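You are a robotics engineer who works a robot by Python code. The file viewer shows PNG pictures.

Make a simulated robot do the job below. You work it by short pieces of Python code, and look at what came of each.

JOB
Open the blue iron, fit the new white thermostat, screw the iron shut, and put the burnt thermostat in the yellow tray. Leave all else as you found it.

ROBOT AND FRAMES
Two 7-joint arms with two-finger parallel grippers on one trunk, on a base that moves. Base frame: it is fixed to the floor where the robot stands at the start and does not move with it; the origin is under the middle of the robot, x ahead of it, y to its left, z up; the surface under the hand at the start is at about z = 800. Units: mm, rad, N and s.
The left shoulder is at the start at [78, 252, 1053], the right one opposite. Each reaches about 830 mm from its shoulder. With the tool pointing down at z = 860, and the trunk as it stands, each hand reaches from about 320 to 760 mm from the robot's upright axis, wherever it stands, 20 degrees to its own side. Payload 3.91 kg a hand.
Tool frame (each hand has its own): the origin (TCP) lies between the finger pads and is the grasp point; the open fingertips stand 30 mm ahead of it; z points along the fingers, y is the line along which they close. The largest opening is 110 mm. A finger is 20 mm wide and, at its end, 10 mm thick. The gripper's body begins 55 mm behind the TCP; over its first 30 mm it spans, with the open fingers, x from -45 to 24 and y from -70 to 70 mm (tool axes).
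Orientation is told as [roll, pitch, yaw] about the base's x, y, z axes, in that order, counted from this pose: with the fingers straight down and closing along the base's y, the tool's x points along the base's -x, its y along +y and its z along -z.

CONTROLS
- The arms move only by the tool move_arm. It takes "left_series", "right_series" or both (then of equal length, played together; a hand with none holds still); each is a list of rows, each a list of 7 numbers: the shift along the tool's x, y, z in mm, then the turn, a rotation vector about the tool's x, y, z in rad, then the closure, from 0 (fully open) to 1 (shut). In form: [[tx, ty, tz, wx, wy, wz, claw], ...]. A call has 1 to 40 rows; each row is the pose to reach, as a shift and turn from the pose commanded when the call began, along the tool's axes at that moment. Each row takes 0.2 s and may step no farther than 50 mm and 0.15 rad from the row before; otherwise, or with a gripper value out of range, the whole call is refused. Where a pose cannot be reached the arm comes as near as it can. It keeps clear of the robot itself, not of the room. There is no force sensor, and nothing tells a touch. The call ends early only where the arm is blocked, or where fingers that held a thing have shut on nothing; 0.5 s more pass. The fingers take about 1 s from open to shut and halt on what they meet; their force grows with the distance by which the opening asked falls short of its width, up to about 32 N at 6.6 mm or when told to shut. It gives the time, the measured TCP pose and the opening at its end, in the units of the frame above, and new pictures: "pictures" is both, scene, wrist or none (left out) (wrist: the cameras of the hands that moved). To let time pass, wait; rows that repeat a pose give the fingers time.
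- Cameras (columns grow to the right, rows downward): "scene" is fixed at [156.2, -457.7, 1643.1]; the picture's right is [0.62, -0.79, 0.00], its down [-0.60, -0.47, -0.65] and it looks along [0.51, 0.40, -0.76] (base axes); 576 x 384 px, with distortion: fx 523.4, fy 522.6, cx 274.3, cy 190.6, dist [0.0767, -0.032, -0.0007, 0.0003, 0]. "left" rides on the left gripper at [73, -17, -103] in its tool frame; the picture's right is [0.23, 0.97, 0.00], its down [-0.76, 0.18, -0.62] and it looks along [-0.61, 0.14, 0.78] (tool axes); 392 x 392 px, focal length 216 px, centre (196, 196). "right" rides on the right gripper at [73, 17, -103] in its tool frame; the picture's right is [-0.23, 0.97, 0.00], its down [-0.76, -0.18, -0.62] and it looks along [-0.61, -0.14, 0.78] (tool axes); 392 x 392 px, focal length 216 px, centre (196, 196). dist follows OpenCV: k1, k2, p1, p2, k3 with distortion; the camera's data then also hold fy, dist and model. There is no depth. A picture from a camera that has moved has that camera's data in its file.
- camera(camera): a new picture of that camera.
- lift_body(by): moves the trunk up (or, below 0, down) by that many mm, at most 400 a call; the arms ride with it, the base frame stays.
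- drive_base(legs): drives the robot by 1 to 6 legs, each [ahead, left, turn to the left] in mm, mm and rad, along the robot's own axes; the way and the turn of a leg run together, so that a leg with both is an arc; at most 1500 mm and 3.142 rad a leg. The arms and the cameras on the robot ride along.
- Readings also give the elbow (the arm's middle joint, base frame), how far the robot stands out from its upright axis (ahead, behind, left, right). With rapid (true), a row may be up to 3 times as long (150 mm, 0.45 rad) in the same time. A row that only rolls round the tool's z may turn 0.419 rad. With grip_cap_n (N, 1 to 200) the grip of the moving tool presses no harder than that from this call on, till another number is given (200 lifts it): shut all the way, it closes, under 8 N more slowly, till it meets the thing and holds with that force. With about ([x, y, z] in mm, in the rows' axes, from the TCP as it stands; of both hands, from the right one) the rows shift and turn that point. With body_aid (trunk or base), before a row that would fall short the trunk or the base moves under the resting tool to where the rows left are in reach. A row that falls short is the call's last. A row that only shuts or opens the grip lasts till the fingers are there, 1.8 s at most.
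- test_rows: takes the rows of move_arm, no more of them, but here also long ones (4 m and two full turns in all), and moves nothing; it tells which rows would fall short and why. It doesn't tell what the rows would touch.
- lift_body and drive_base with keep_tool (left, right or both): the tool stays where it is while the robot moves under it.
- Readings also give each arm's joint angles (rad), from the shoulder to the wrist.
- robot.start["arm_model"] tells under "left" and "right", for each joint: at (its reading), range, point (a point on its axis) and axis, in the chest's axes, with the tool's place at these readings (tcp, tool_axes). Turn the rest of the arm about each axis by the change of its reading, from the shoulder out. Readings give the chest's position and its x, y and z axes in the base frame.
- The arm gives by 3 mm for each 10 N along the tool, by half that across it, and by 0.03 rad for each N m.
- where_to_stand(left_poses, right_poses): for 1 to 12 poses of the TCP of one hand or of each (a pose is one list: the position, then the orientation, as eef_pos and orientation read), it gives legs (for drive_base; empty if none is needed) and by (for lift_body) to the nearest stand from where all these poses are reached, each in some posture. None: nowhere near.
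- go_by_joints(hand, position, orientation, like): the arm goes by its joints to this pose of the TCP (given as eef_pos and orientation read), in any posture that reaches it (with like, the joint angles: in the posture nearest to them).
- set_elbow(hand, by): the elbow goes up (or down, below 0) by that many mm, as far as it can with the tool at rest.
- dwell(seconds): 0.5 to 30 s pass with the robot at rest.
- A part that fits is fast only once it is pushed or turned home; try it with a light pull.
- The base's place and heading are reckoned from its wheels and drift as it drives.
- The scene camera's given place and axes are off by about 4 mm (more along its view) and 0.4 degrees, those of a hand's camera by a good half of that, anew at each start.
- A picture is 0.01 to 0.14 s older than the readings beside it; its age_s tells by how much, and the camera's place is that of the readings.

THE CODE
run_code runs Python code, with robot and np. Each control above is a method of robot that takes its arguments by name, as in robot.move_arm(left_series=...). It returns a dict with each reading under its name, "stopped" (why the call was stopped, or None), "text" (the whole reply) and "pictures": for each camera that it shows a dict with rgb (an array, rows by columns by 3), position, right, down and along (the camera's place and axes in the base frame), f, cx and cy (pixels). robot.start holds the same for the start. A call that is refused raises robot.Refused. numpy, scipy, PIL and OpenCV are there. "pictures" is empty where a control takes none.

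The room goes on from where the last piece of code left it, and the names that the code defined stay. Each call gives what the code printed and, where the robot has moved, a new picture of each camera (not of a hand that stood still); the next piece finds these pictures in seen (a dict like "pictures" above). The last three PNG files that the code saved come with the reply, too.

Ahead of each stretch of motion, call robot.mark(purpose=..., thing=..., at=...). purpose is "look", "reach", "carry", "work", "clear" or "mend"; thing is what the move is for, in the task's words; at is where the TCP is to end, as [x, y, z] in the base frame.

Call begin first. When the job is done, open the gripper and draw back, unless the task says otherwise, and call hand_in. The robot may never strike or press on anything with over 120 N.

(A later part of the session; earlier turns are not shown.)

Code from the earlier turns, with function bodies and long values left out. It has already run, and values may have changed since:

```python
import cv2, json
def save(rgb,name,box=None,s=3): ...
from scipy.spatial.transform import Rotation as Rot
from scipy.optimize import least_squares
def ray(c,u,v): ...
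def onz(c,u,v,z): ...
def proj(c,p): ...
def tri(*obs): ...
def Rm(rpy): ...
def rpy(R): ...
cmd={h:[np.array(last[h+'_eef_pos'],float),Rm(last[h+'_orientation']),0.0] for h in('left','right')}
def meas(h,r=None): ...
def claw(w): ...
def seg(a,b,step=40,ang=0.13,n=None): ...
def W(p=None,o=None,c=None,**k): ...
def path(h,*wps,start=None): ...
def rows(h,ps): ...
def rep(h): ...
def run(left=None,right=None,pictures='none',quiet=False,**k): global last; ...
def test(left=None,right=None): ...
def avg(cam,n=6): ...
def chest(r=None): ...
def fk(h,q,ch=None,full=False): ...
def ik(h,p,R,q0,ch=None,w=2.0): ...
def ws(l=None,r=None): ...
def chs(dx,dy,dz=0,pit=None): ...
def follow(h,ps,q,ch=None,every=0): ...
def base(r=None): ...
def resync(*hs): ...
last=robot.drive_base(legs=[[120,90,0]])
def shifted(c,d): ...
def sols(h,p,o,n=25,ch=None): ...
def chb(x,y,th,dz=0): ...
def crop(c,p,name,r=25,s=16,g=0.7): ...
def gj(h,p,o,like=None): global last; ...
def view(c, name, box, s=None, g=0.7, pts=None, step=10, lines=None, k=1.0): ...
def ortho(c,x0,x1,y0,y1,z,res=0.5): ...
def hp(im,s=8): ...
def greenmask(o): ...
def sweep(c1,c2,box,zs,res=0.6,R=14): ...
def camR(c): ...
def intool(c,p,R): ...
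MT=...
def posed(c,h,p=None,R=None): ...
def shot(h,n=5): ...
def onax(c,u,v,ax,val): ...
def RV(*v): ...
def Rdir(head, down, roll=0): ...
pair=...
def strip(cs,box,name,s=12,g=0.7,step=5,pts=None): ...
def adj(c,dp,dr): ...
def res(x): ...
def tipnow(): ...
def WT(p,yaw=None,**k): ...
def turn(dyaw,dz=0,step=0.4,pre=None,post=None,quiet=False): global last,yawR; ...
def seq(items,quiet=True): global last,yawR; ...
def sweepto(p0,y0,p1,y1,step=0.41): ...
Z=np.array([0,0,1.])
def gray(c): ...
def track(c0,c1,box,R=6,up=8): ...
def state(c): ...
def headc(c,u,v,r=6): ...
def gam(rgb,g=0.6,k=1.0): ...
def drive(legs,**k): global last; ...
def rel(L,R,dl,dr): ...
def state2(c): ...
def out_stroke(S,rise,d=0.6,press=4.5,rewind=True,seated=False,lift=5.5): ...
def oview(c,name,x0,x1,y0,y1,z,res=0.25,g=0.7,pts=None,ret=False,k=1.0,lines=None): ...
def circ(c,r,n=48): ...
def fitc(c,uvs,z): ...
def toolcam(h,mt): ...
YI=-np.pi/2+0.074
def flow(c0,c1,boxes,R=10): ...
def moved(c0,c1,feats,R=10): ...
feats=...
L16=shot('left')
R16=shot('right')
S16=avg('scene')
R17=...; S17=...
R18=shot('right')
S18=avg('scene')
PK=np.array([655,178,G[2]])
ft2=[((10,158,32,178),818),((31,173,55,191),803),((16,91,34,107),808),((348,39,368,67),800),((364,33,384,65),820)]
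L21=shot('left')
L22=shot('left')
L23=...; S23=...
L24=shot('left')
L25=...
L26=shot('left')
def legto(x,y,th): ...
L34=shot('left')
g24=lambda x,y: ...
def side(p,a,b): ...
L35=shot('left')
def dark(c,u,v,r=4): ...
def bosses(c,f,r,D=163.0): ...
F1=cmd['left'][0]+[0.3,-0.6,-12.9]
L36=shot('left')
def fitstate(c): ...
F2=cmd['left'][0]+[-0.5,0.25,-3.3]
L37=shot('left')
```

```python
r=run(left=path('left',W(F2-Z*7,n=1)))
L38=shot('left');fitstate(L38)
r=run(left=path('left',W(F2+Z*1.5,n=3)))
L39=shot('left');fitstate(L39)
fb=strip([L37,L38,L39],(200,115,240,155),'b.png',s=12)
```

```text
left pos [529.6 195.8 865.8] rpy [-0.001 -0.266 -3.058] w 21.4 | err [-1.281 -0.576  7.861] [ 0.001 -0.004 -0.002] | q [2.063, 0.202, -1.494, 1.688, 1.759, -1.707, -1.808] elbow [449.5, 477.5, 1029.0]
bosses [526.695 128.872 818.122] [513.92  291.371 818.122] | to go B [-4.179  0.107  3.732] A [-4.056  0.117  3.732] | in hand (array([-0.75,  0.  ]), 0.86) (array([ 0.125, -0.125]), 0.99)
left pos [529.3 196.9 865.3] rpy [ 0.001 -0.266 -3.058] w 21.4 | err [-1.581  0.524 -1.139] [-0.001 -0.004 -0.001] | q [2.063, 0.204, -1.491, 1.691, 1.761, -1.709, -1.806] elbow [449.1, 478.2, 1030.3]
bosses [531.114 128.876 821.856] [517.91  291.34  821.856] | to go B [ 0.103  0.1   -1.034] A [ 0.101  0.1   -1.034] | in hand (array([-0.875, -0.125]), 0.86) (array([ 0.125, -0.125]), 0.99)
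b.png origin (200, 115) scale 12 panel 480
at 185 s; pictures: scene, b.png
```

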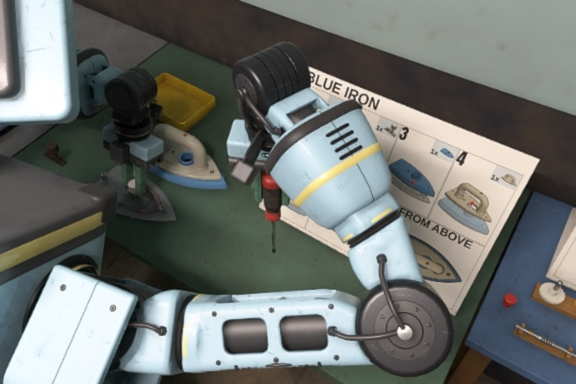

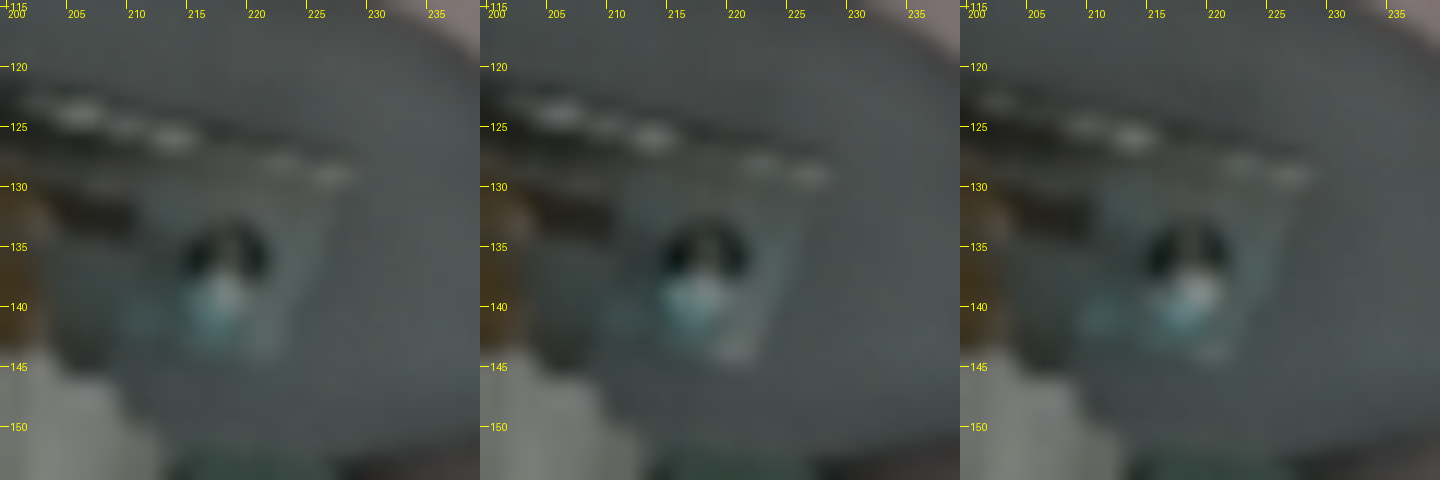

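```python
robot.mark(purpose='clear',thing='new white thermostat',at=(F2+Z*55).tolist())
r=run(left=path('left',W(F2-Z*0.5,n=1),W(c=claw(44)),W(F2+[6,0,55],n=3)))
L40=shot('left')
pl=path('left',W([590,188,960],[0,-0.15,-2.4],claw(50),ang=.145),W(PK+Z*90,[0,0,YI],claw(52),ang=.145))
x=test(pl)
robot.mark(purpose='reach',thing='shell and handle of the blue iron',at=PK.tolist())
r=run(pl)
L41=shot('left');S41=avg('scene');R41=shot('right')
fa=view(L40,'a.png',(60,30,330,170),s=5,g=0.7)
fb=strip([L22,L41],(0,0,270,200),'b.png',s=3,step=20)
fc=strip([S23,S41],(90,150,190,230),'c.png',s=7,step=10)
```

```text
left pos [536.3 196.3 918.8] rpy [ 0.001 -0.266 -3.058] w 43.6 | err [-0.581 -0.076 -1.139] [-0.001 -0.004 -0.001] | q [2.149, 0.188, -1.431, 1.649, 1.848, -1.778, -1.808] elbow [448.6, 473.4, 1058.8]
every row is in reach
left pos [653.1 177.7 949.6] rpy [ 0.003 -0.001 -1.494] w 50.5 | err [-1.9 -0.3  1. ] [-0.001 -0.003  0.003] | q [2.318, 0.019, -1.555, 1.262, 1.728, -1.639, -0.503] elbow [458.1, 418.7, 1112.1]
a.png origin (60, 30) scale 5
b.png origin (0, 0) scale 3 panel 810
c.png origin (90, 150) scale 7 panel 700
at 189 s; pictures: scene, left, a.png, b.png, c.png
```

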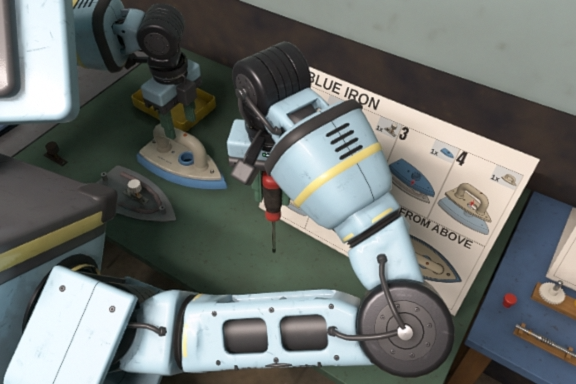

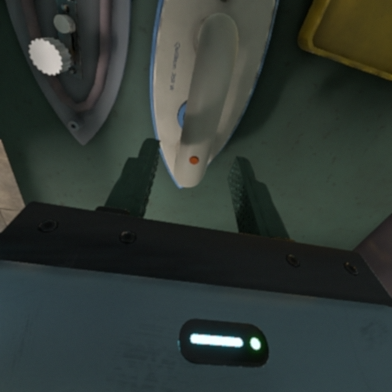

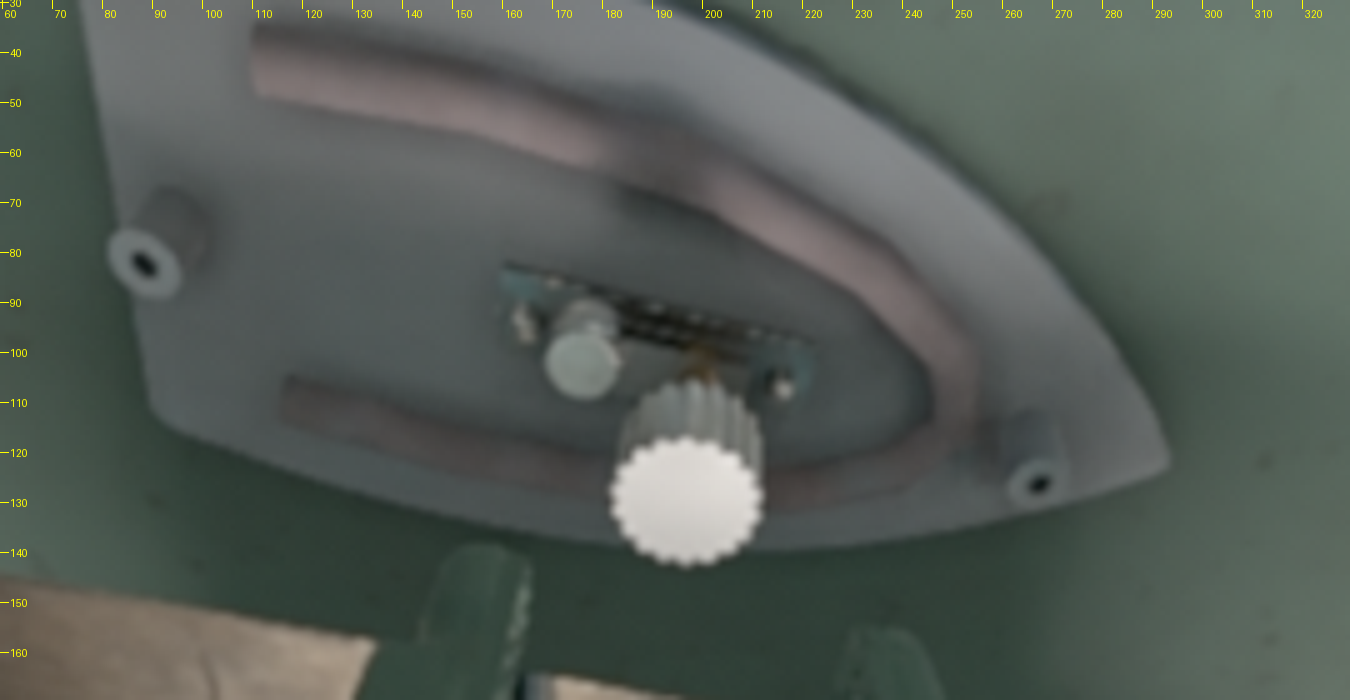

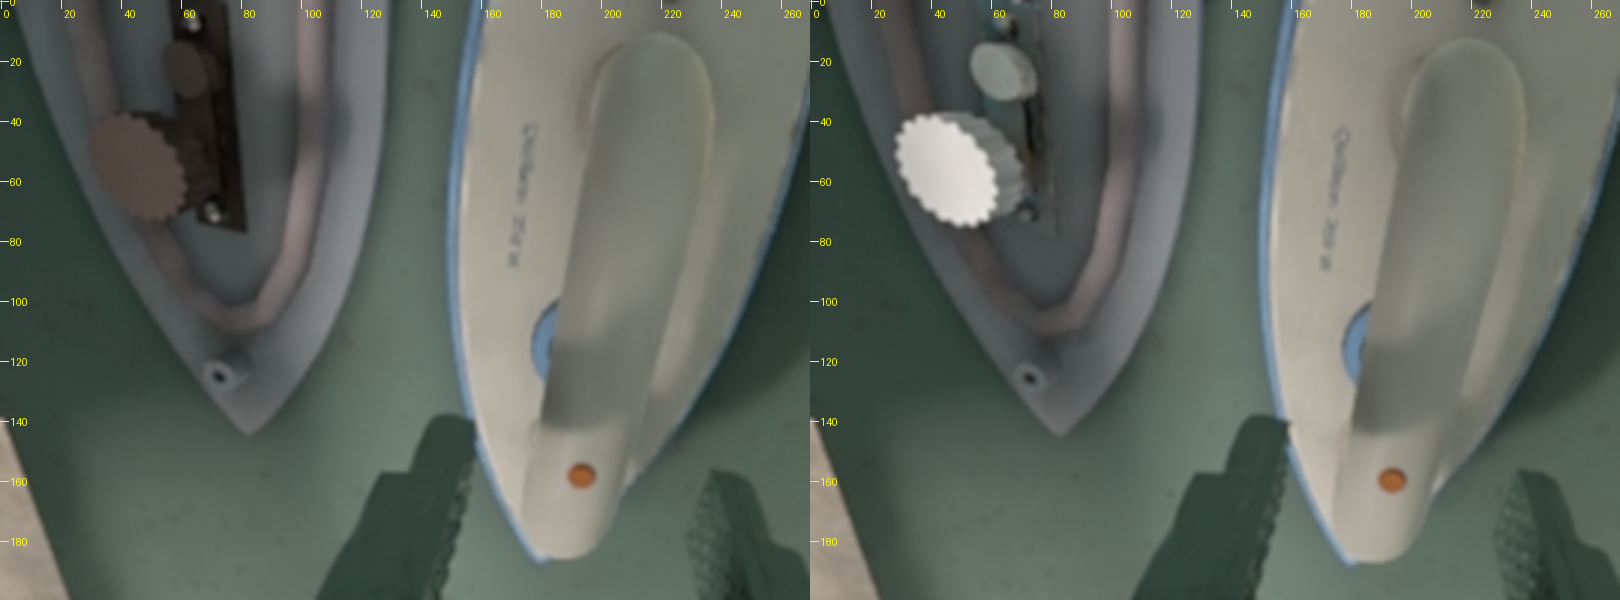

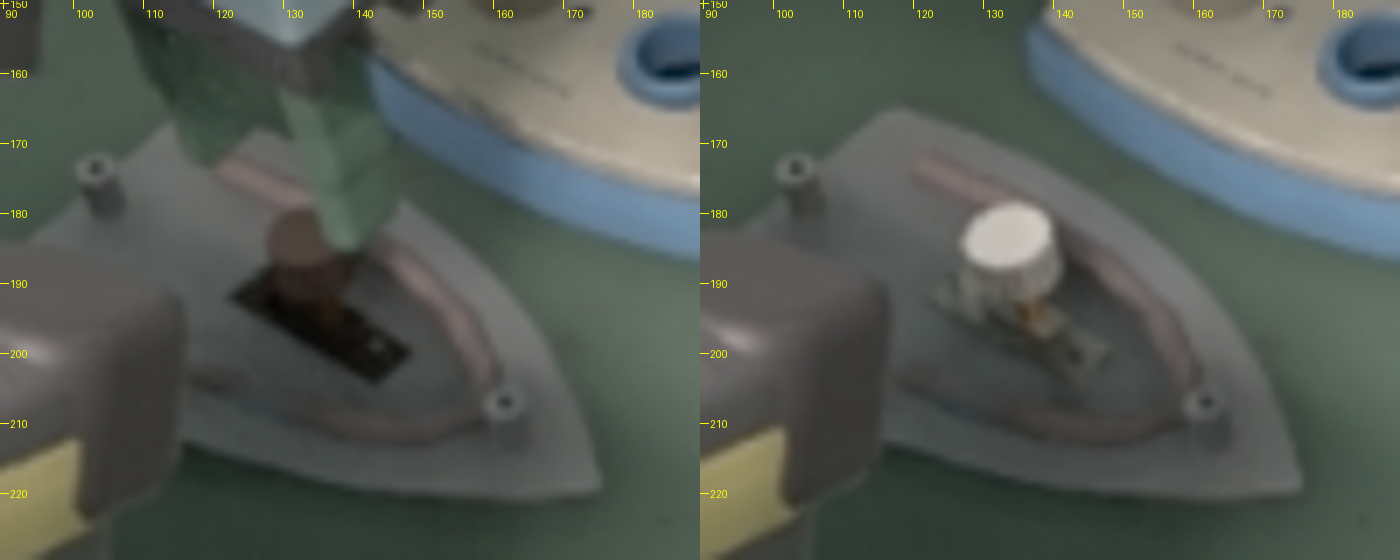

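```python
t=moved(L22,L41,[((168,38,184,62),828),((164,70,180,92),828),((186,151,202,165),905),((65,117,82,133),821),((296,20,325,60),810)],R=5)
PK2=PK+[0,0.7,-0.9]
r=run(left=path('left',W(PK2+Z*12,n=3),W(PK2,c=claw(48),n=2),W(c=1.0)))
L42=shot('left');print(flow(L16,L42,[f[0] for f in feats[:2]]),flow(L21,L42,[f[0] for f in ft2]))
```

```text
moved [-0.683  0.705 -0.646] cmd [0. 0. 0.] res 0.64 [0.97, 0.97, 1.0, 0.98, 0.97]
left pos [653.2 179.1 857.2] rpy [ 0.001 -0.002 -1.495] w 34.9 | err [-1.8  0.4 -0.5] [-0.002 -0.001  0.002] | q [2.183, 0.03, -1.651, 1.297, 1.632, -1.504, -0.487] elbow [462.3, 422.6, 1067.3]
[(array([167.5,  58.5]), array([0.25 , 3.125]), 0.86), (array([162.5, 112. ]), array([0.125, 2.25 ]), 0.89)] [(array([ 20.5, 167.5]), array([0.125, 1.   ]), 0.95), (array([ 42.5, 181.5]), array([-0.25,  0.75]), 0.99), (array([24.5, 98.5]), array([ 8.375, -0.375]), 0.62), (array([357.5,  52.5]), array([-2.   ,  3.375]), 0.92), (array([373.5,  48.5]), array([-1.75 ,  3.625]), 0.96)]
at 191 s; pictures: scene, left
```

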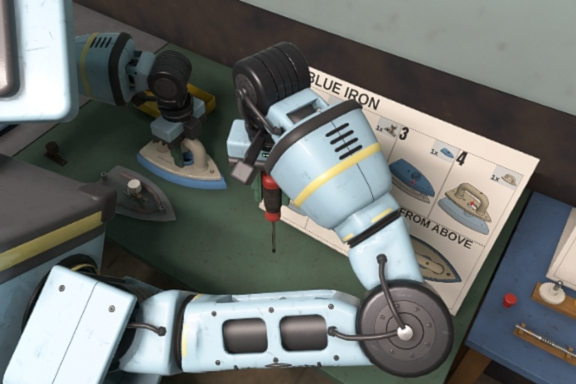

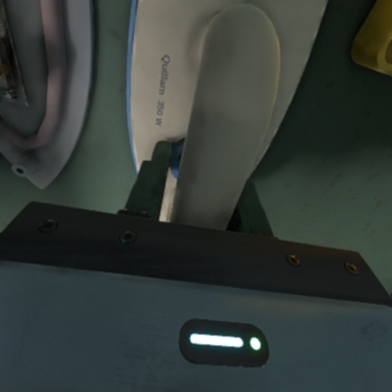

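```python
th=moved(L21,L42,[((158,48,178,70),828.6),((154,100,172,125),828.6),((200,12,235,34),880),((250,8,284,40),880)],R=7)
tw=moved(L21,L42,[ft2[i] for i in(0,1,3,4)],R=7)
G2=np.array([526,194.5,865.4])+[0,0.7,0]+(th-tw)*[1,1,0];print(G2)
robot.mark(purpose='carry',thing='shell and handle of the blue iron',at=G2.tolist())
r=run(left=path('left',W(PK2+Z*10,n=2)))
L43=shot('left',3);F=flow(L42,L43,[f[0] for f in feats[:2]]);print(F)
if max(np.abs(f[1]).max() for f in F)<0.6:
    r=run(left=path('left',W(PK2+Z*60,n=3),W(PK2+[-12,1,75],n=1),W(G2+[10,-1,68],n=6),W(G2+Z*66.8,n=1)))
    L44=shot('left');R44=shot('right');S44=avg('scene')
    fa=strip([S18,S44],(100,130,190,230),'a.png',s=8,step=10)
    fb=strip([R18,R44],(322,90,392,180),'b.png',s=9,step=10)
    print('hand',flow(L42,L44,[f[0] for f in feats[:2]]))
    print('scene top',flow(S18,S44,[(148,172,176,198),(72,150,92,175)],R=4),'sole',flow(S18,S44,[(152,203,180,224)],R=4))
    print('right top',flow(R18,R44,[(353,132,386,160)],R=4),'sole',flow(R18,R44,[(330,108,362,133)],R=4))
```

```text
moved [-0.346  1.41  -0.076] cmd [0.  0.7 1.5] res 0.58 [0.99, 0.99, 0.97, 0.99]
moved [ 0.044  1.525 -0.07 ] cmd [0.  0.7 1.5] res 0.69 [0.95, 0.99, 0.92, 0.96]
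[525.611 195.086 865.4  ]
left pos [653.2 178.9 868.5] rpy [ 0.001 -0.004 -1.495] w 34.9 | err [-1.8  0.2  0.8] [-0.004 -0.001  0.002] | q [2.197, 0.03, -1.635, 1.299, 1.641, -1.522, -0.487] elbow [465.6, 421.9, 1070.6]
[(array([167.5,  58.5]), array([0., 0.]), 1.0), (array([162.5, 112. ]), array([0., 0.]), 0.99)]
left pos [524.6 197.1 932.6] rpy [ 0.002  0.    -1.492] w 34.9 | err [-1.011  2.014  0.4  ] [ 0.    -0.002  0.005] | q [2.311, 0.251, -1.541, 1.888, 1.749, -1.587, -0.112] elbow [437.9, 494.3, 1114.2]
a.png origin (100, 130) scale 8 panel 720
b.png origin (322, 90) scale 9 panel 630
hand [(array([167.5,  58.5]), array([0., 0.]), 0.96), (array([162.5, 112. ]), array([0., 0.]), 0.98)]
scene top [(array([161.5, 184.5]), array([-0.125, -0.125]), 1.0), (array([ 81.5, 162. ]), array([-0.375,  0.   ]), 0.99)] sole [(array([165.5, 213. ]), array([0.125, 0.   ]), 0.99)]
right top [(array([369. , 145.5]), array([ 0.   , -1.875]), 0.99)] sole [(array([345.5, 120. ]), array([-0.5  , -1.625]), 0.92)]
at 195 s; pictures: scene, left, a.png, b.png
```

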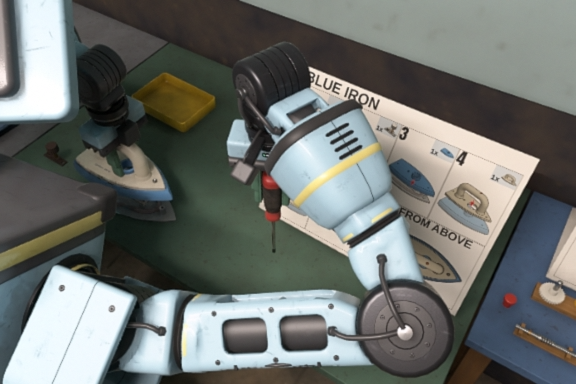

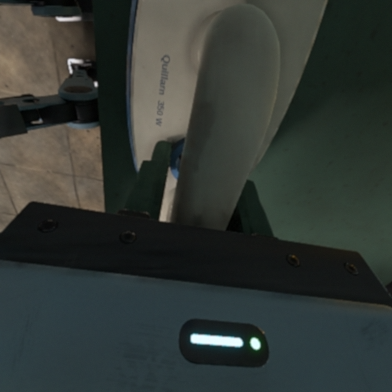

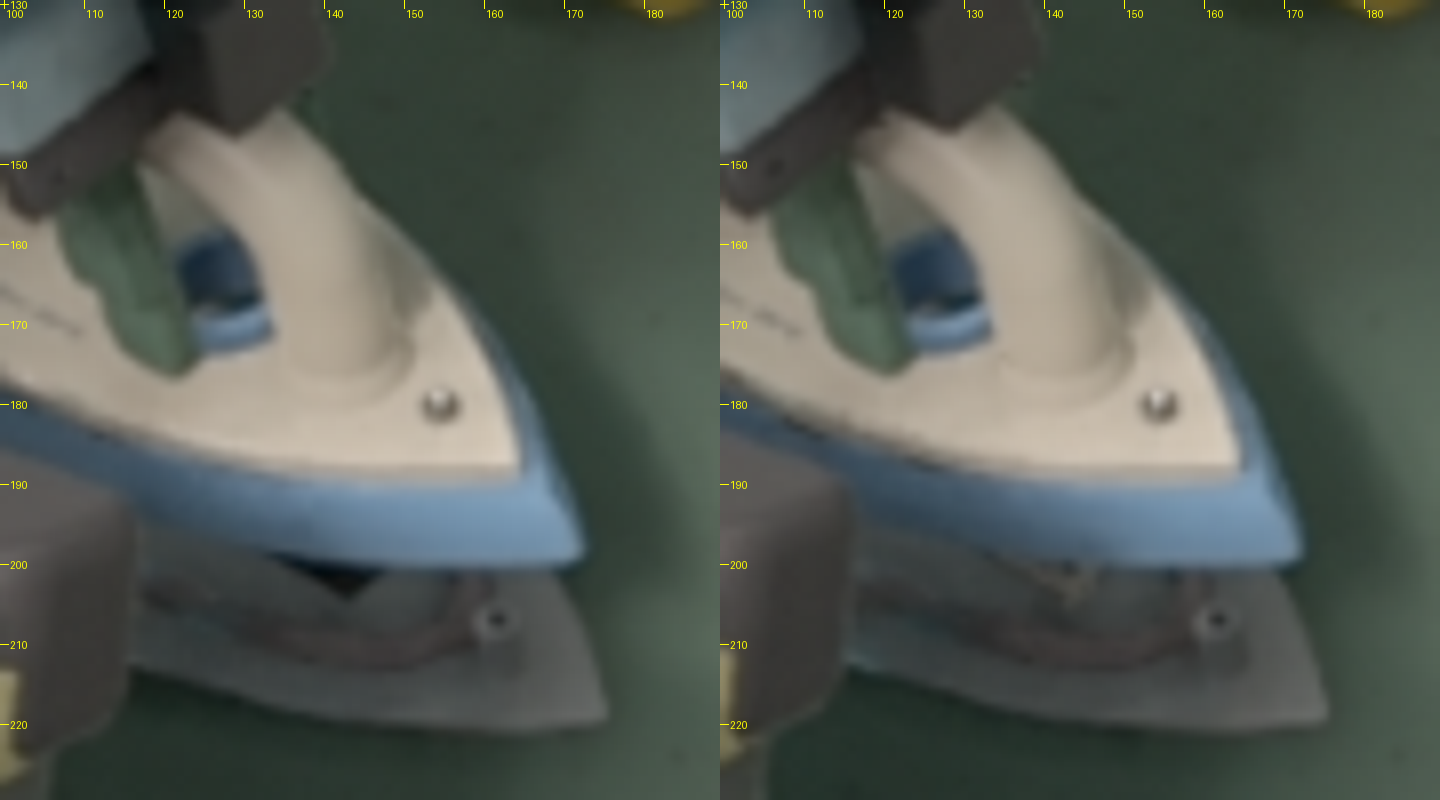

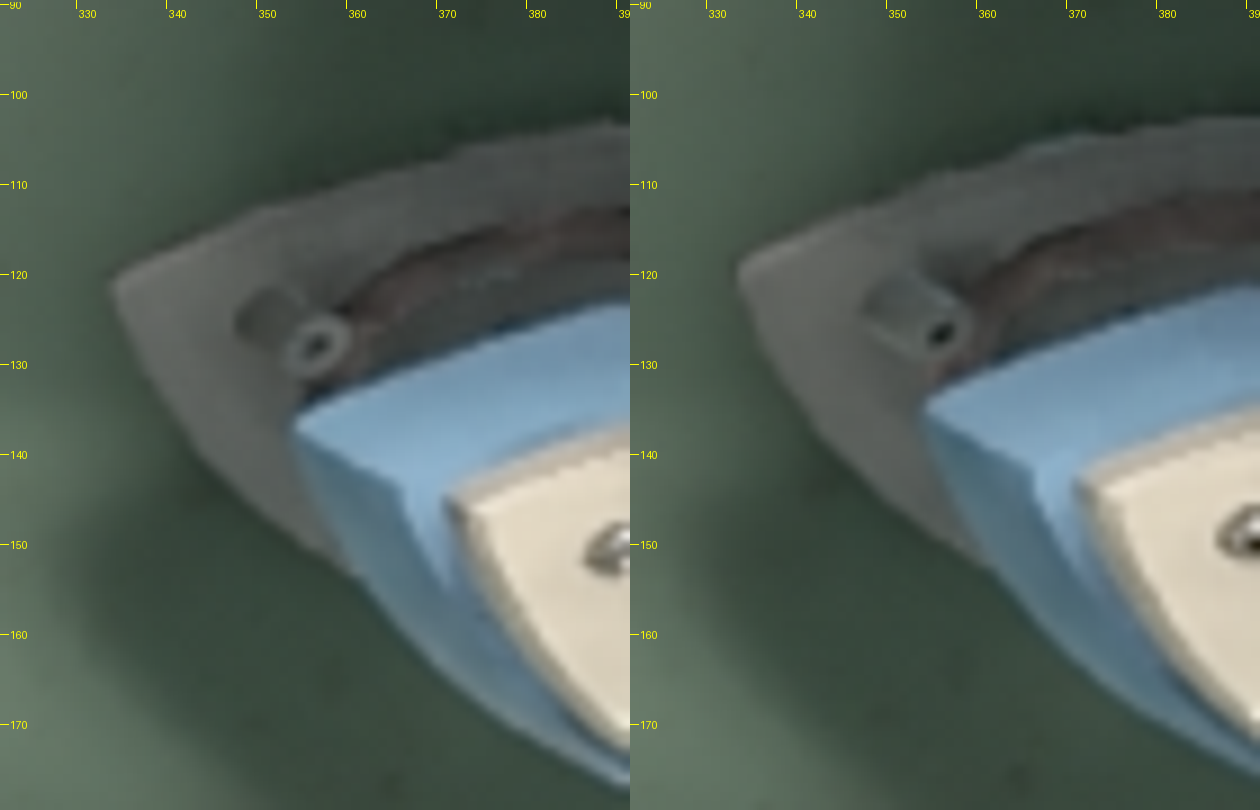

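```python
G2+=[0.4,-0.5,0]
r=run(left=path('left',W(G2+Z*28,n=3),W(G2+Z*18,n=3)))
L45=shot('left',3);F=flow(L42,L45,[f[0] for f in feats[:2]]);print(F)
ez=meas('left')[0][2]-cmd['left'][0][2]
if ez<2.3 and max(np.abs(f[1]).max() for f in F)<0.6:
    r=run(left=path('left',W(G2+Z*7.3,n=3)))
    L46=shot('left');R46=shot('right');S46=avg('scene')
    fa=strip([S17,S46],(100,160,190,230),'a.png',s=8,step=10)
    fb=strip([R17,R46],(322,90,392,180),'b.png',s=9,step=10)
    print('hand',flow(L42,L46,[f[0] for f in feats[:2]]))
    print('scene top',flow(S17,S46,[(152,190,174,214),(82,170,102,183)],R=4))
    print('right top',flow(R17,R46,[(344,120,374,155)],R=4))
```

```text
left pos [522.4 195.7 883.3] rpy [ 0.002 -0.001 -1.496] w 34.9 | err [-3.611  1.114 -0.1  ] [-0.001 -0.002  0.001] | q [2.246, 0.251, -1.62, 1.908, 1.656, -1.515, -0.099] elbow [440.0, 491.5, 1084.1]
[(array([167.5,  58.5]), array([-0.125,  0.   ]), 0.78), (array([162.5, 112. ]), array([-0.125,  0.   ]), 0.83)]
left pos [524.1 195.6 872.5] rpy [ 0.002 -0.001 -1.496] w 34.9 | err [-1.911  1.014 -0.2  ] [-0.001 -0.002  0.001] | q [2.229, 0.248, -1.632, 1.904, 1.635, -1.503, -0.099] elbow [440.8, 491.7, 1082.2]
a.png origin (100, 160) scale 8 panel 720
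b.png origin (322, 90) scale 9 panel 630
hand [(array([167.5,  58.5]), array([0., 0.]), 0.96), (array([162.5, 112. ]), array([-0.125,  0.   ]), 0.84)]
scene top [(array([162.5, 201.5]), array([ 0.875, -0.125]), 0.99), (array([ 91.5, 176. ]), array([ 0.75, -0.5 ]), 0.96)]
right top [(array([358.5, 137. ]), array([-1.25, -1.  ]), 0.98)]
at 197 s; pictures: scene, left, a.png, b.png
```

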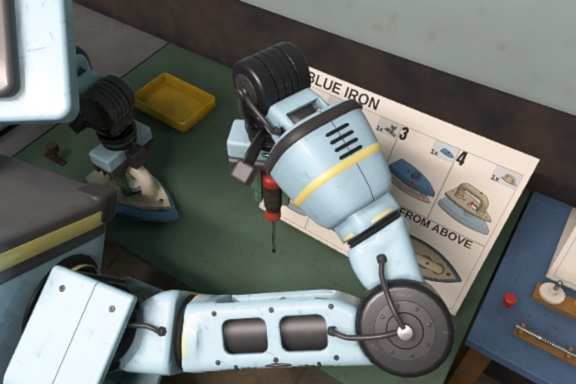

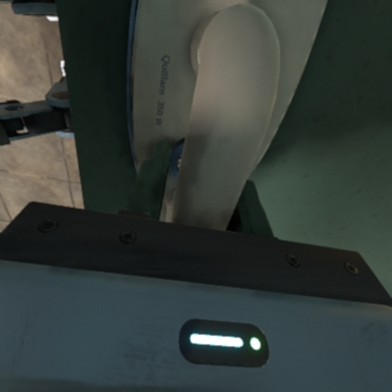

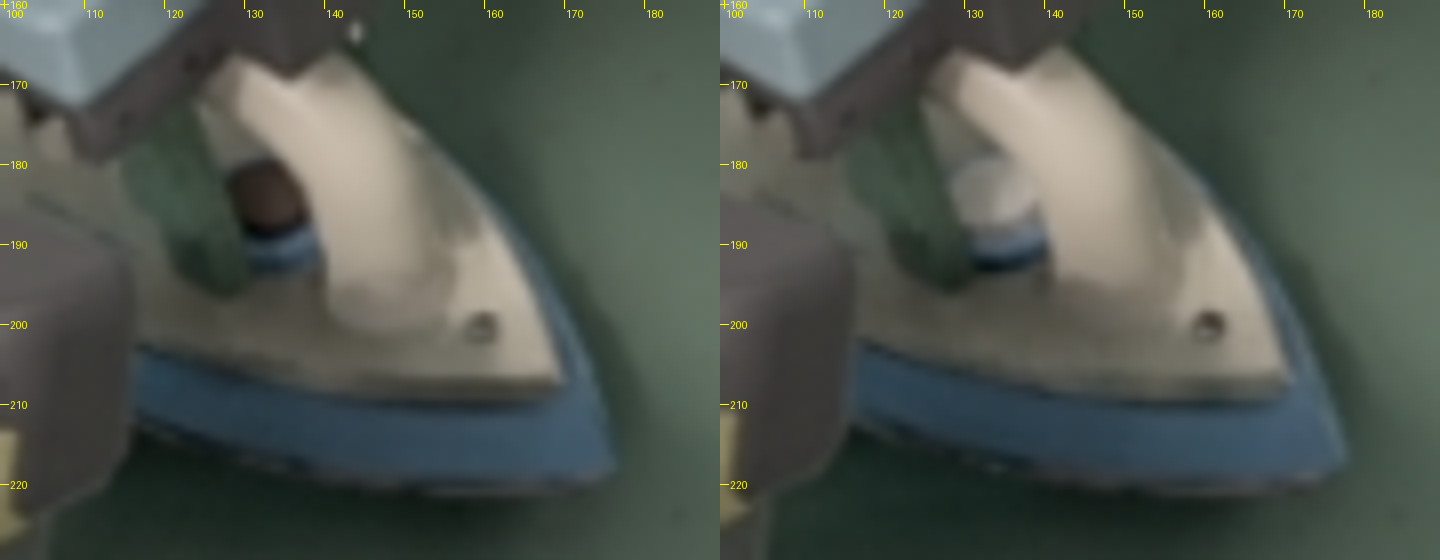

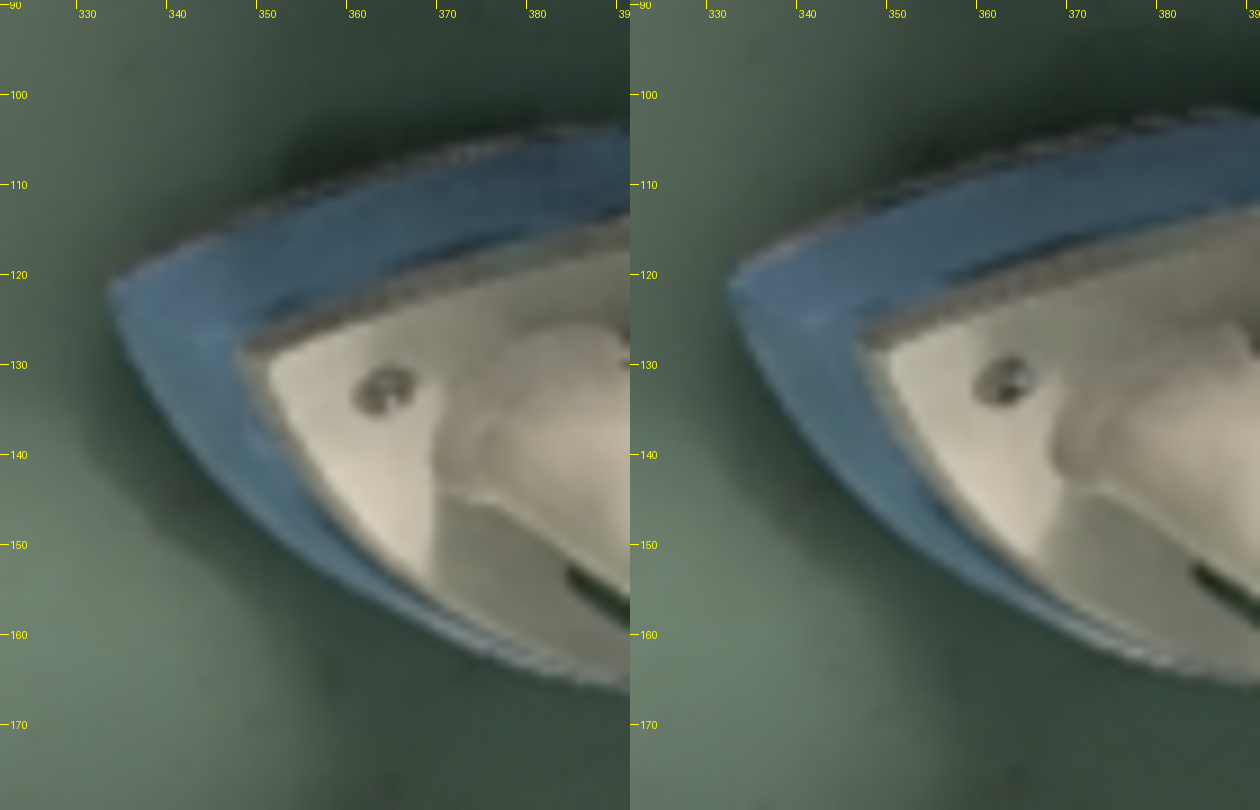

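```python
G2+=[-1.1,0.8,0]
robot.mark(purpose='work',thing='shell and handle of the blue iron',at=G2.tolist())
r=run(left=path('left',W(G2+Z*6,n=1),W(G2+Z*4,n=1)))
S47=avg('scene');R47=shot('right')
def topoff(Sx,Rx):
    Ps=[np.array([530,115,835.]),np.array([480,290,830.])];F=flow(S16,Sx,[(152,192,174,216),(82,172,102,184)],R=4);Fr=flow(R16,Rx,[(342,118,372,153)],R=6)
    def f(t): return np.r_[proj(S16,Ps[0]+t)-proj(S16,Ps[0])-F[0][1],proj(S16,Ps[1]+t)-proj(S16,Ps[1])-F[1][1],proj(R16,Ps[0]+t)-proj(R16,Ps[0])-(Fr[0][1]-[-0.5,-1.7])]
    s=least_squares(f,np.zeros(3));print('top offset',s.x,s.fun,[x[2] for x in F+Fr])
    z=cmd['left'][0][2]-865.4;s=least_squares(lambda t:f(np.r_[t,max(z,0)]),np.zeros(2));print(' with z',z,s.x);return s.x
o=topoff(S46,R46) if False else None
o=topoff(S47,R47)
```

```text
left pos [524.2 195.7 868.9] rpy [ 0.002 -0.001 -1.496] w 34.9 | err [-0.711  0.314 -0.5  ] [-0.001 -0.002  0.001] | q [2.222, 0.25, -1.637, 1.908, 1.627, -1.499, -0.098] elbow [441.3, 495.7, 1080.4]
top offset [-0.537 -2.128  5.634] [-0.027 -0.23  -0.052  0.064 -0.095 -0.11 ] [0.98, 0.97, 0.96]
 with z 4.0 [-0.05  -0.779]
at 198 s; pictures: scene, left
```

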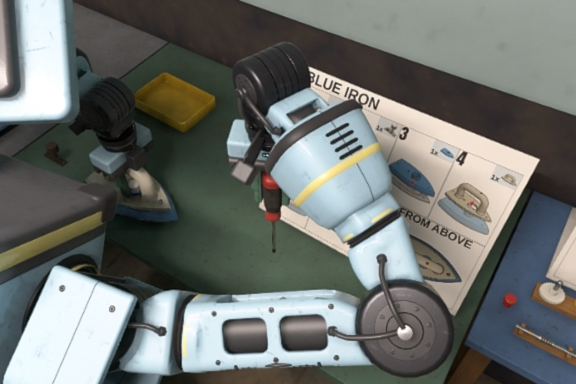

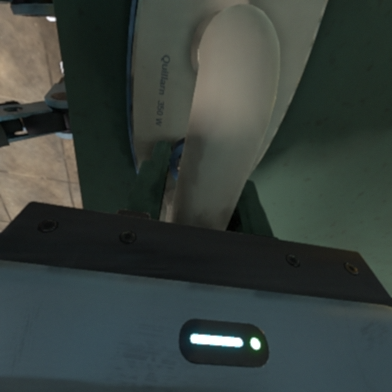

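```python
G2+=[0,0.7,0]
r=run(left=path('left',W(G2+Z*3,n=1),W(G2-Z*2.5,n=3)))
L48=shot('left');S48=avg('scene');R48=shot('right')
o=topoff(S48,R48)
print('hand',flow(L42,L48,[f[0] for f in feats[:2]]))
fa=strip([S16,S48],(100,160,190,230),'a.png',s=8,step=10)
fb=strip([R16,R48],(322,90,392,180),'b.png',s=9,step=10)
```

```text
left pos [524.2 196.5 864.8] rpy [ 0.002 -0.001 -1.496] w 34.9 | err [-0.711  0.414  1.9  ] [-0.001 -0.002  0.001] | q [2.215, 0.251, -1.644, 1.911, 1.616, -1.494, -0.098] elbow [438.9, 493.4, 1075.0]
top offset [-0.098  0.316  0.192] [-0.041  0.268  0.209 -0.105  0.152  0.09 ] [0.93, 0.93, 0.96]
 with z -2.5 [-0.041  0.474]
hand [(array([167.5,  58.5]), array([0., 0.]), 0.94), (array([162.5, 112. ]), array([-0.125,  0.   ]), 0.9)]
a.png origin (100, 160) scale 8 panel 720
b.png origin (322, 90) scale 9 panel 630
at 199 s; pictures: scene, left, a.png, b.png
```

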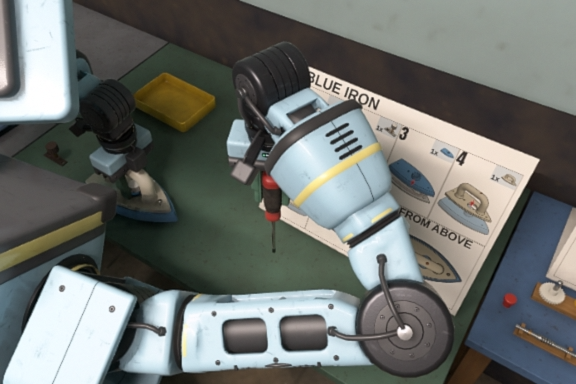

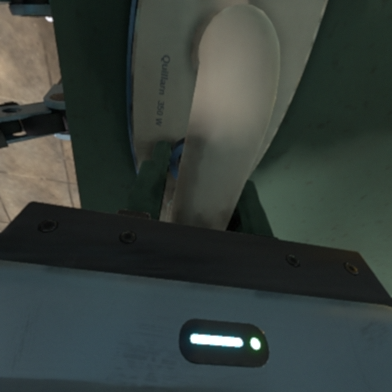

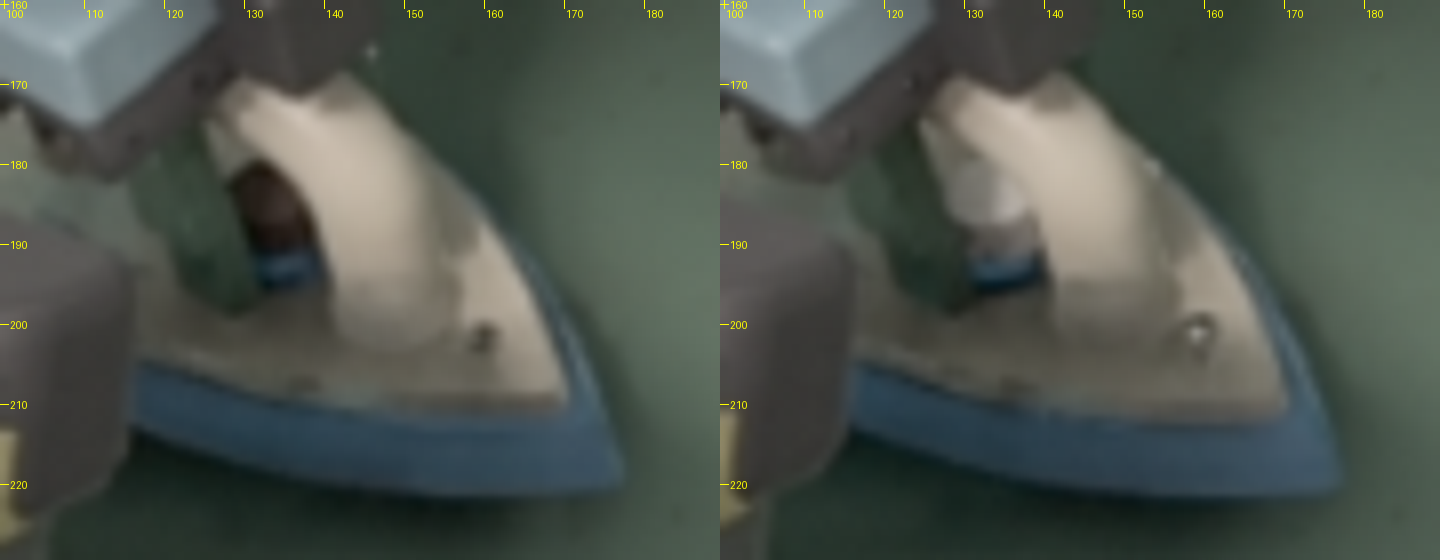

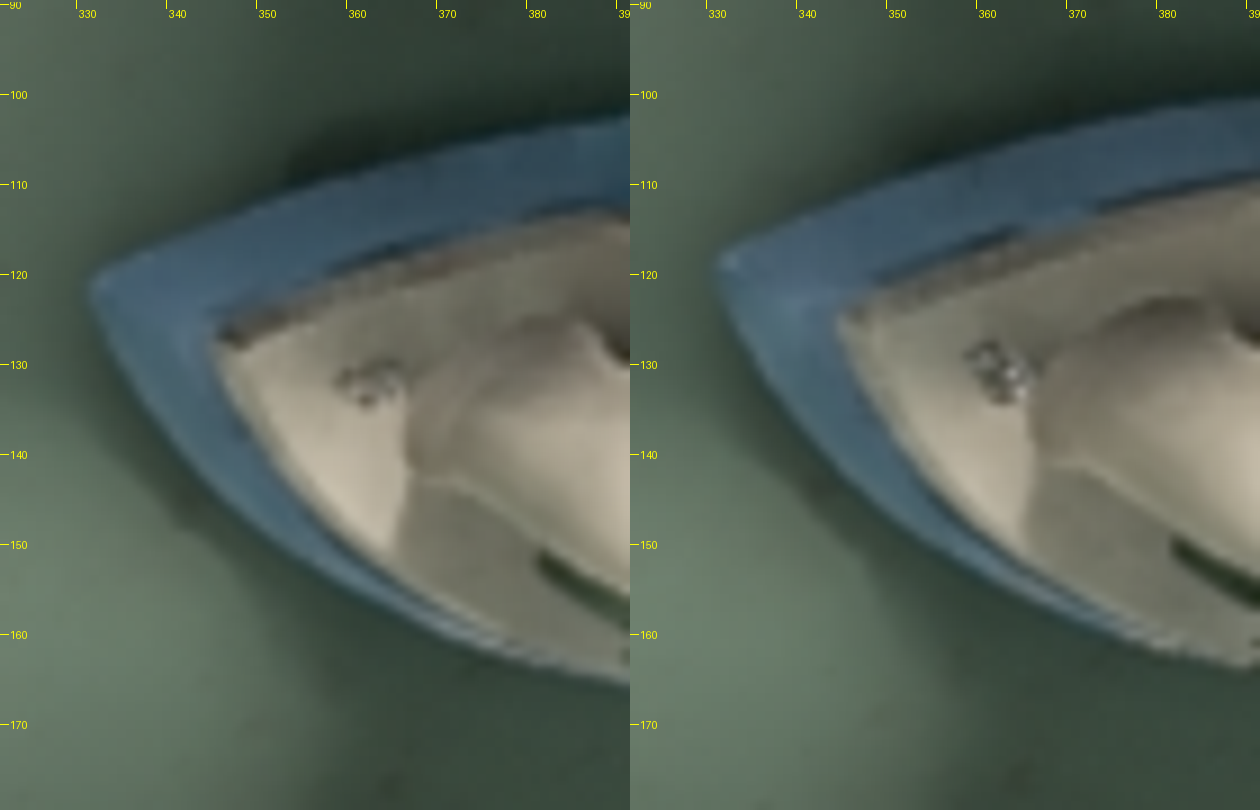

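```python
up=path('left',W(G2,n=1),W(c=claw(52)),W(G2+Z*88,n=3))
OBS=np.array([612,172,879.]);OBR=Rdir(-2.3,0.55)
mid=OBR@Rot.from_rotvec(0.35*Rot.from_matrix(OBR.T@cmd['left'][1]).as_rotvec()).as_matrix()
pl=path('left',W([620,200,950],mid,ang=.145),W(OBS,OBR,claw(56),ang=.145),start=up[-1])
FS2=np.array([529.5,128,842.])
pr=path('right',WT([535,-20,900],0.75,n=len(pl)-6),WT(FS2+[0,-8,28],1.35,n=5),WT(FS2+Z*11,1.35,n=1))
x=test(up+pl,[cmd['right']]*len(up)+pr);print(len(pl))
q=np.array(last['left_joint angles'])
for i,(p,R,c) in enumerate(pl):
    q,e=ik('left',p,R,q)
    if i%2==0 or i==len(pl)-1: print(i,p.round(),(p-190*R[:,2]).round(),(p+R@MT['left'][0]).round(),q,round(e,1),pr[i][0].round())
follow('right',pr,last['right_joint angles'])
```

```text
every row is in reach
17
0 [534. 196. 953.] [ 547.  193. 1143.] [ 510.  263. 1059.] [ 2.343  0.218 -1.526  1.774  1.846 -1.655 -0.06 ] 0.0 [ 540. -136. 1071.]
2 [551. 197. 952.] [ 593.  191. 1138.] [ 528.  252. 1065.] [ 2.335  0.158 -1.555  1.584  1.956 -1.727  0.069] 0.0 [ 539. -113. 1072.]
4 [568. 198. 952.] [ 637.  197. 1129.] [ 549.  242. 1070.] [ 2.318  0.101 -1.584  1.388  2.062 -1.797  0.202] 0.0 [ 538.  -90. 1073.]
6 [585. 199. 951.] [ 677.  209. 1117.] [ 574.  233. 1073.] [ 2.294  0.046 -1.609  1.187  2.164 -1.864  0.342] 0.0 [ 536.  -67. 1074.]
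8 [603. 199. 951.] [ 713.  227. 1103.] [ 601.  226. 1075.] [ 2.264 -0.007 -1.628  0.983  2.261 -1.926  0.495] 0.0 [ 535.  -44. 1075.]
10 [620. 200. 950.] [ 741.  250. 1088.] [ 630.  222. 1075.] [ 2.26  -0.064 -1.716  0.778  2.418 -1.957  0.636] 0.0 [ 534.  -20. 1076.]
12 [617. 191. 926.] [ 742.  264. 1050.] [ 640.  211. 1050.] [ 2.198 -0.029 -1.73   0.805  2.511 -1.87   0.886] 0.0 [ 532.   35. 1064.]
14 [615. 181. 903.] [ 735.  279. 1013.] [ 649.  203. 1023.] [ 2.145  0.029 -1.746  0.881  2.594 -1.733  1.128] 0.0 [ 530.   91. 1052.]
16 [612. 172. 879.] [720. 293. 978.] [658. 198. 995.] [ 2.101  0.1   -1.77   0.99   2.661 -1.555  1.355] 0.0 [ 529.  127. 1029.]
right end [ 528.645  126.875 1028.625] [ 2.54   0.466 -1.488  1.976 -1.139  1.664 -2.689] maxerr 0.0 elbow [ 571.888 -175.998 1177.431]
at 199 s; pictures: scene
```

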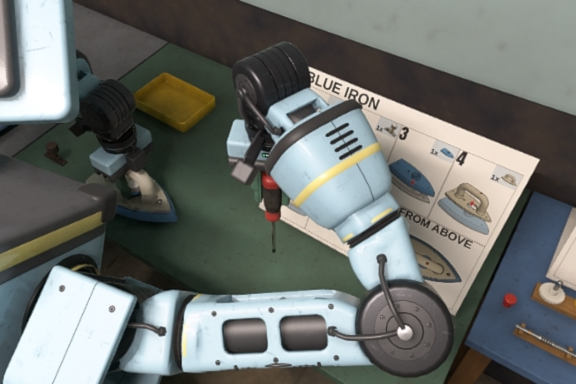

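```python
robot.mark(purpose='clear',thing='shell and handle of the blue iron',at=(G2+Z*88).tolist())
r=run(up);L49=shot('left',3)
robot.mark(purpose='reach',thing='front screw of the blue iron',at=pr[-1][0].tolist())
r=run(pl,pr);yawR=1.35
L50,R50=shot('left'),shot('right')
fa,fb=pair(L50,R50,FS2,r=25,pts=[FS2,tipnow(),tipnow()+Z*16])
```

```text
left pos [523.7 196.9 951.6] rpy [ 0.002 -0.001 -1.496] w 52.2 | err [-1.211  0.814 -1.8  ] [-0.001 -0.002  0.001] | q [2.351, 0.257, -1.518, 1.876, 1.792, -1.607, -0.122] elbow [434.3, 490.3, 1121.1]
left pos [609.9 172.  879.3] rpy [-0.008  1.024  0.838] w 55.1 | err [-2.1  0.   0.3] [-0.005 -0.001  0.003] | q [2.005, 0.117, -1.574, 1.004, 2.485, -1.6, 1.445] elbow [457.6, 451.1, 1007.7]
right pos [ 530.9  127.9 1031. ] rpy [-0.    -0.003  1.35 ] w 28.9 | err [2.255 1.025 2.375] [ 0.003 -0.001  0.   ] | q [2.456, 0.452, -1.388, 1.962, -1.183, 1.747, -2.663] elbow [579.8, -167.4, 1157.6]
a.png origin (209, 86) scale 20
b.png origin (168, 75) scale 20
at 205 s; pictures: scene, right, left, a.png, b.png
```

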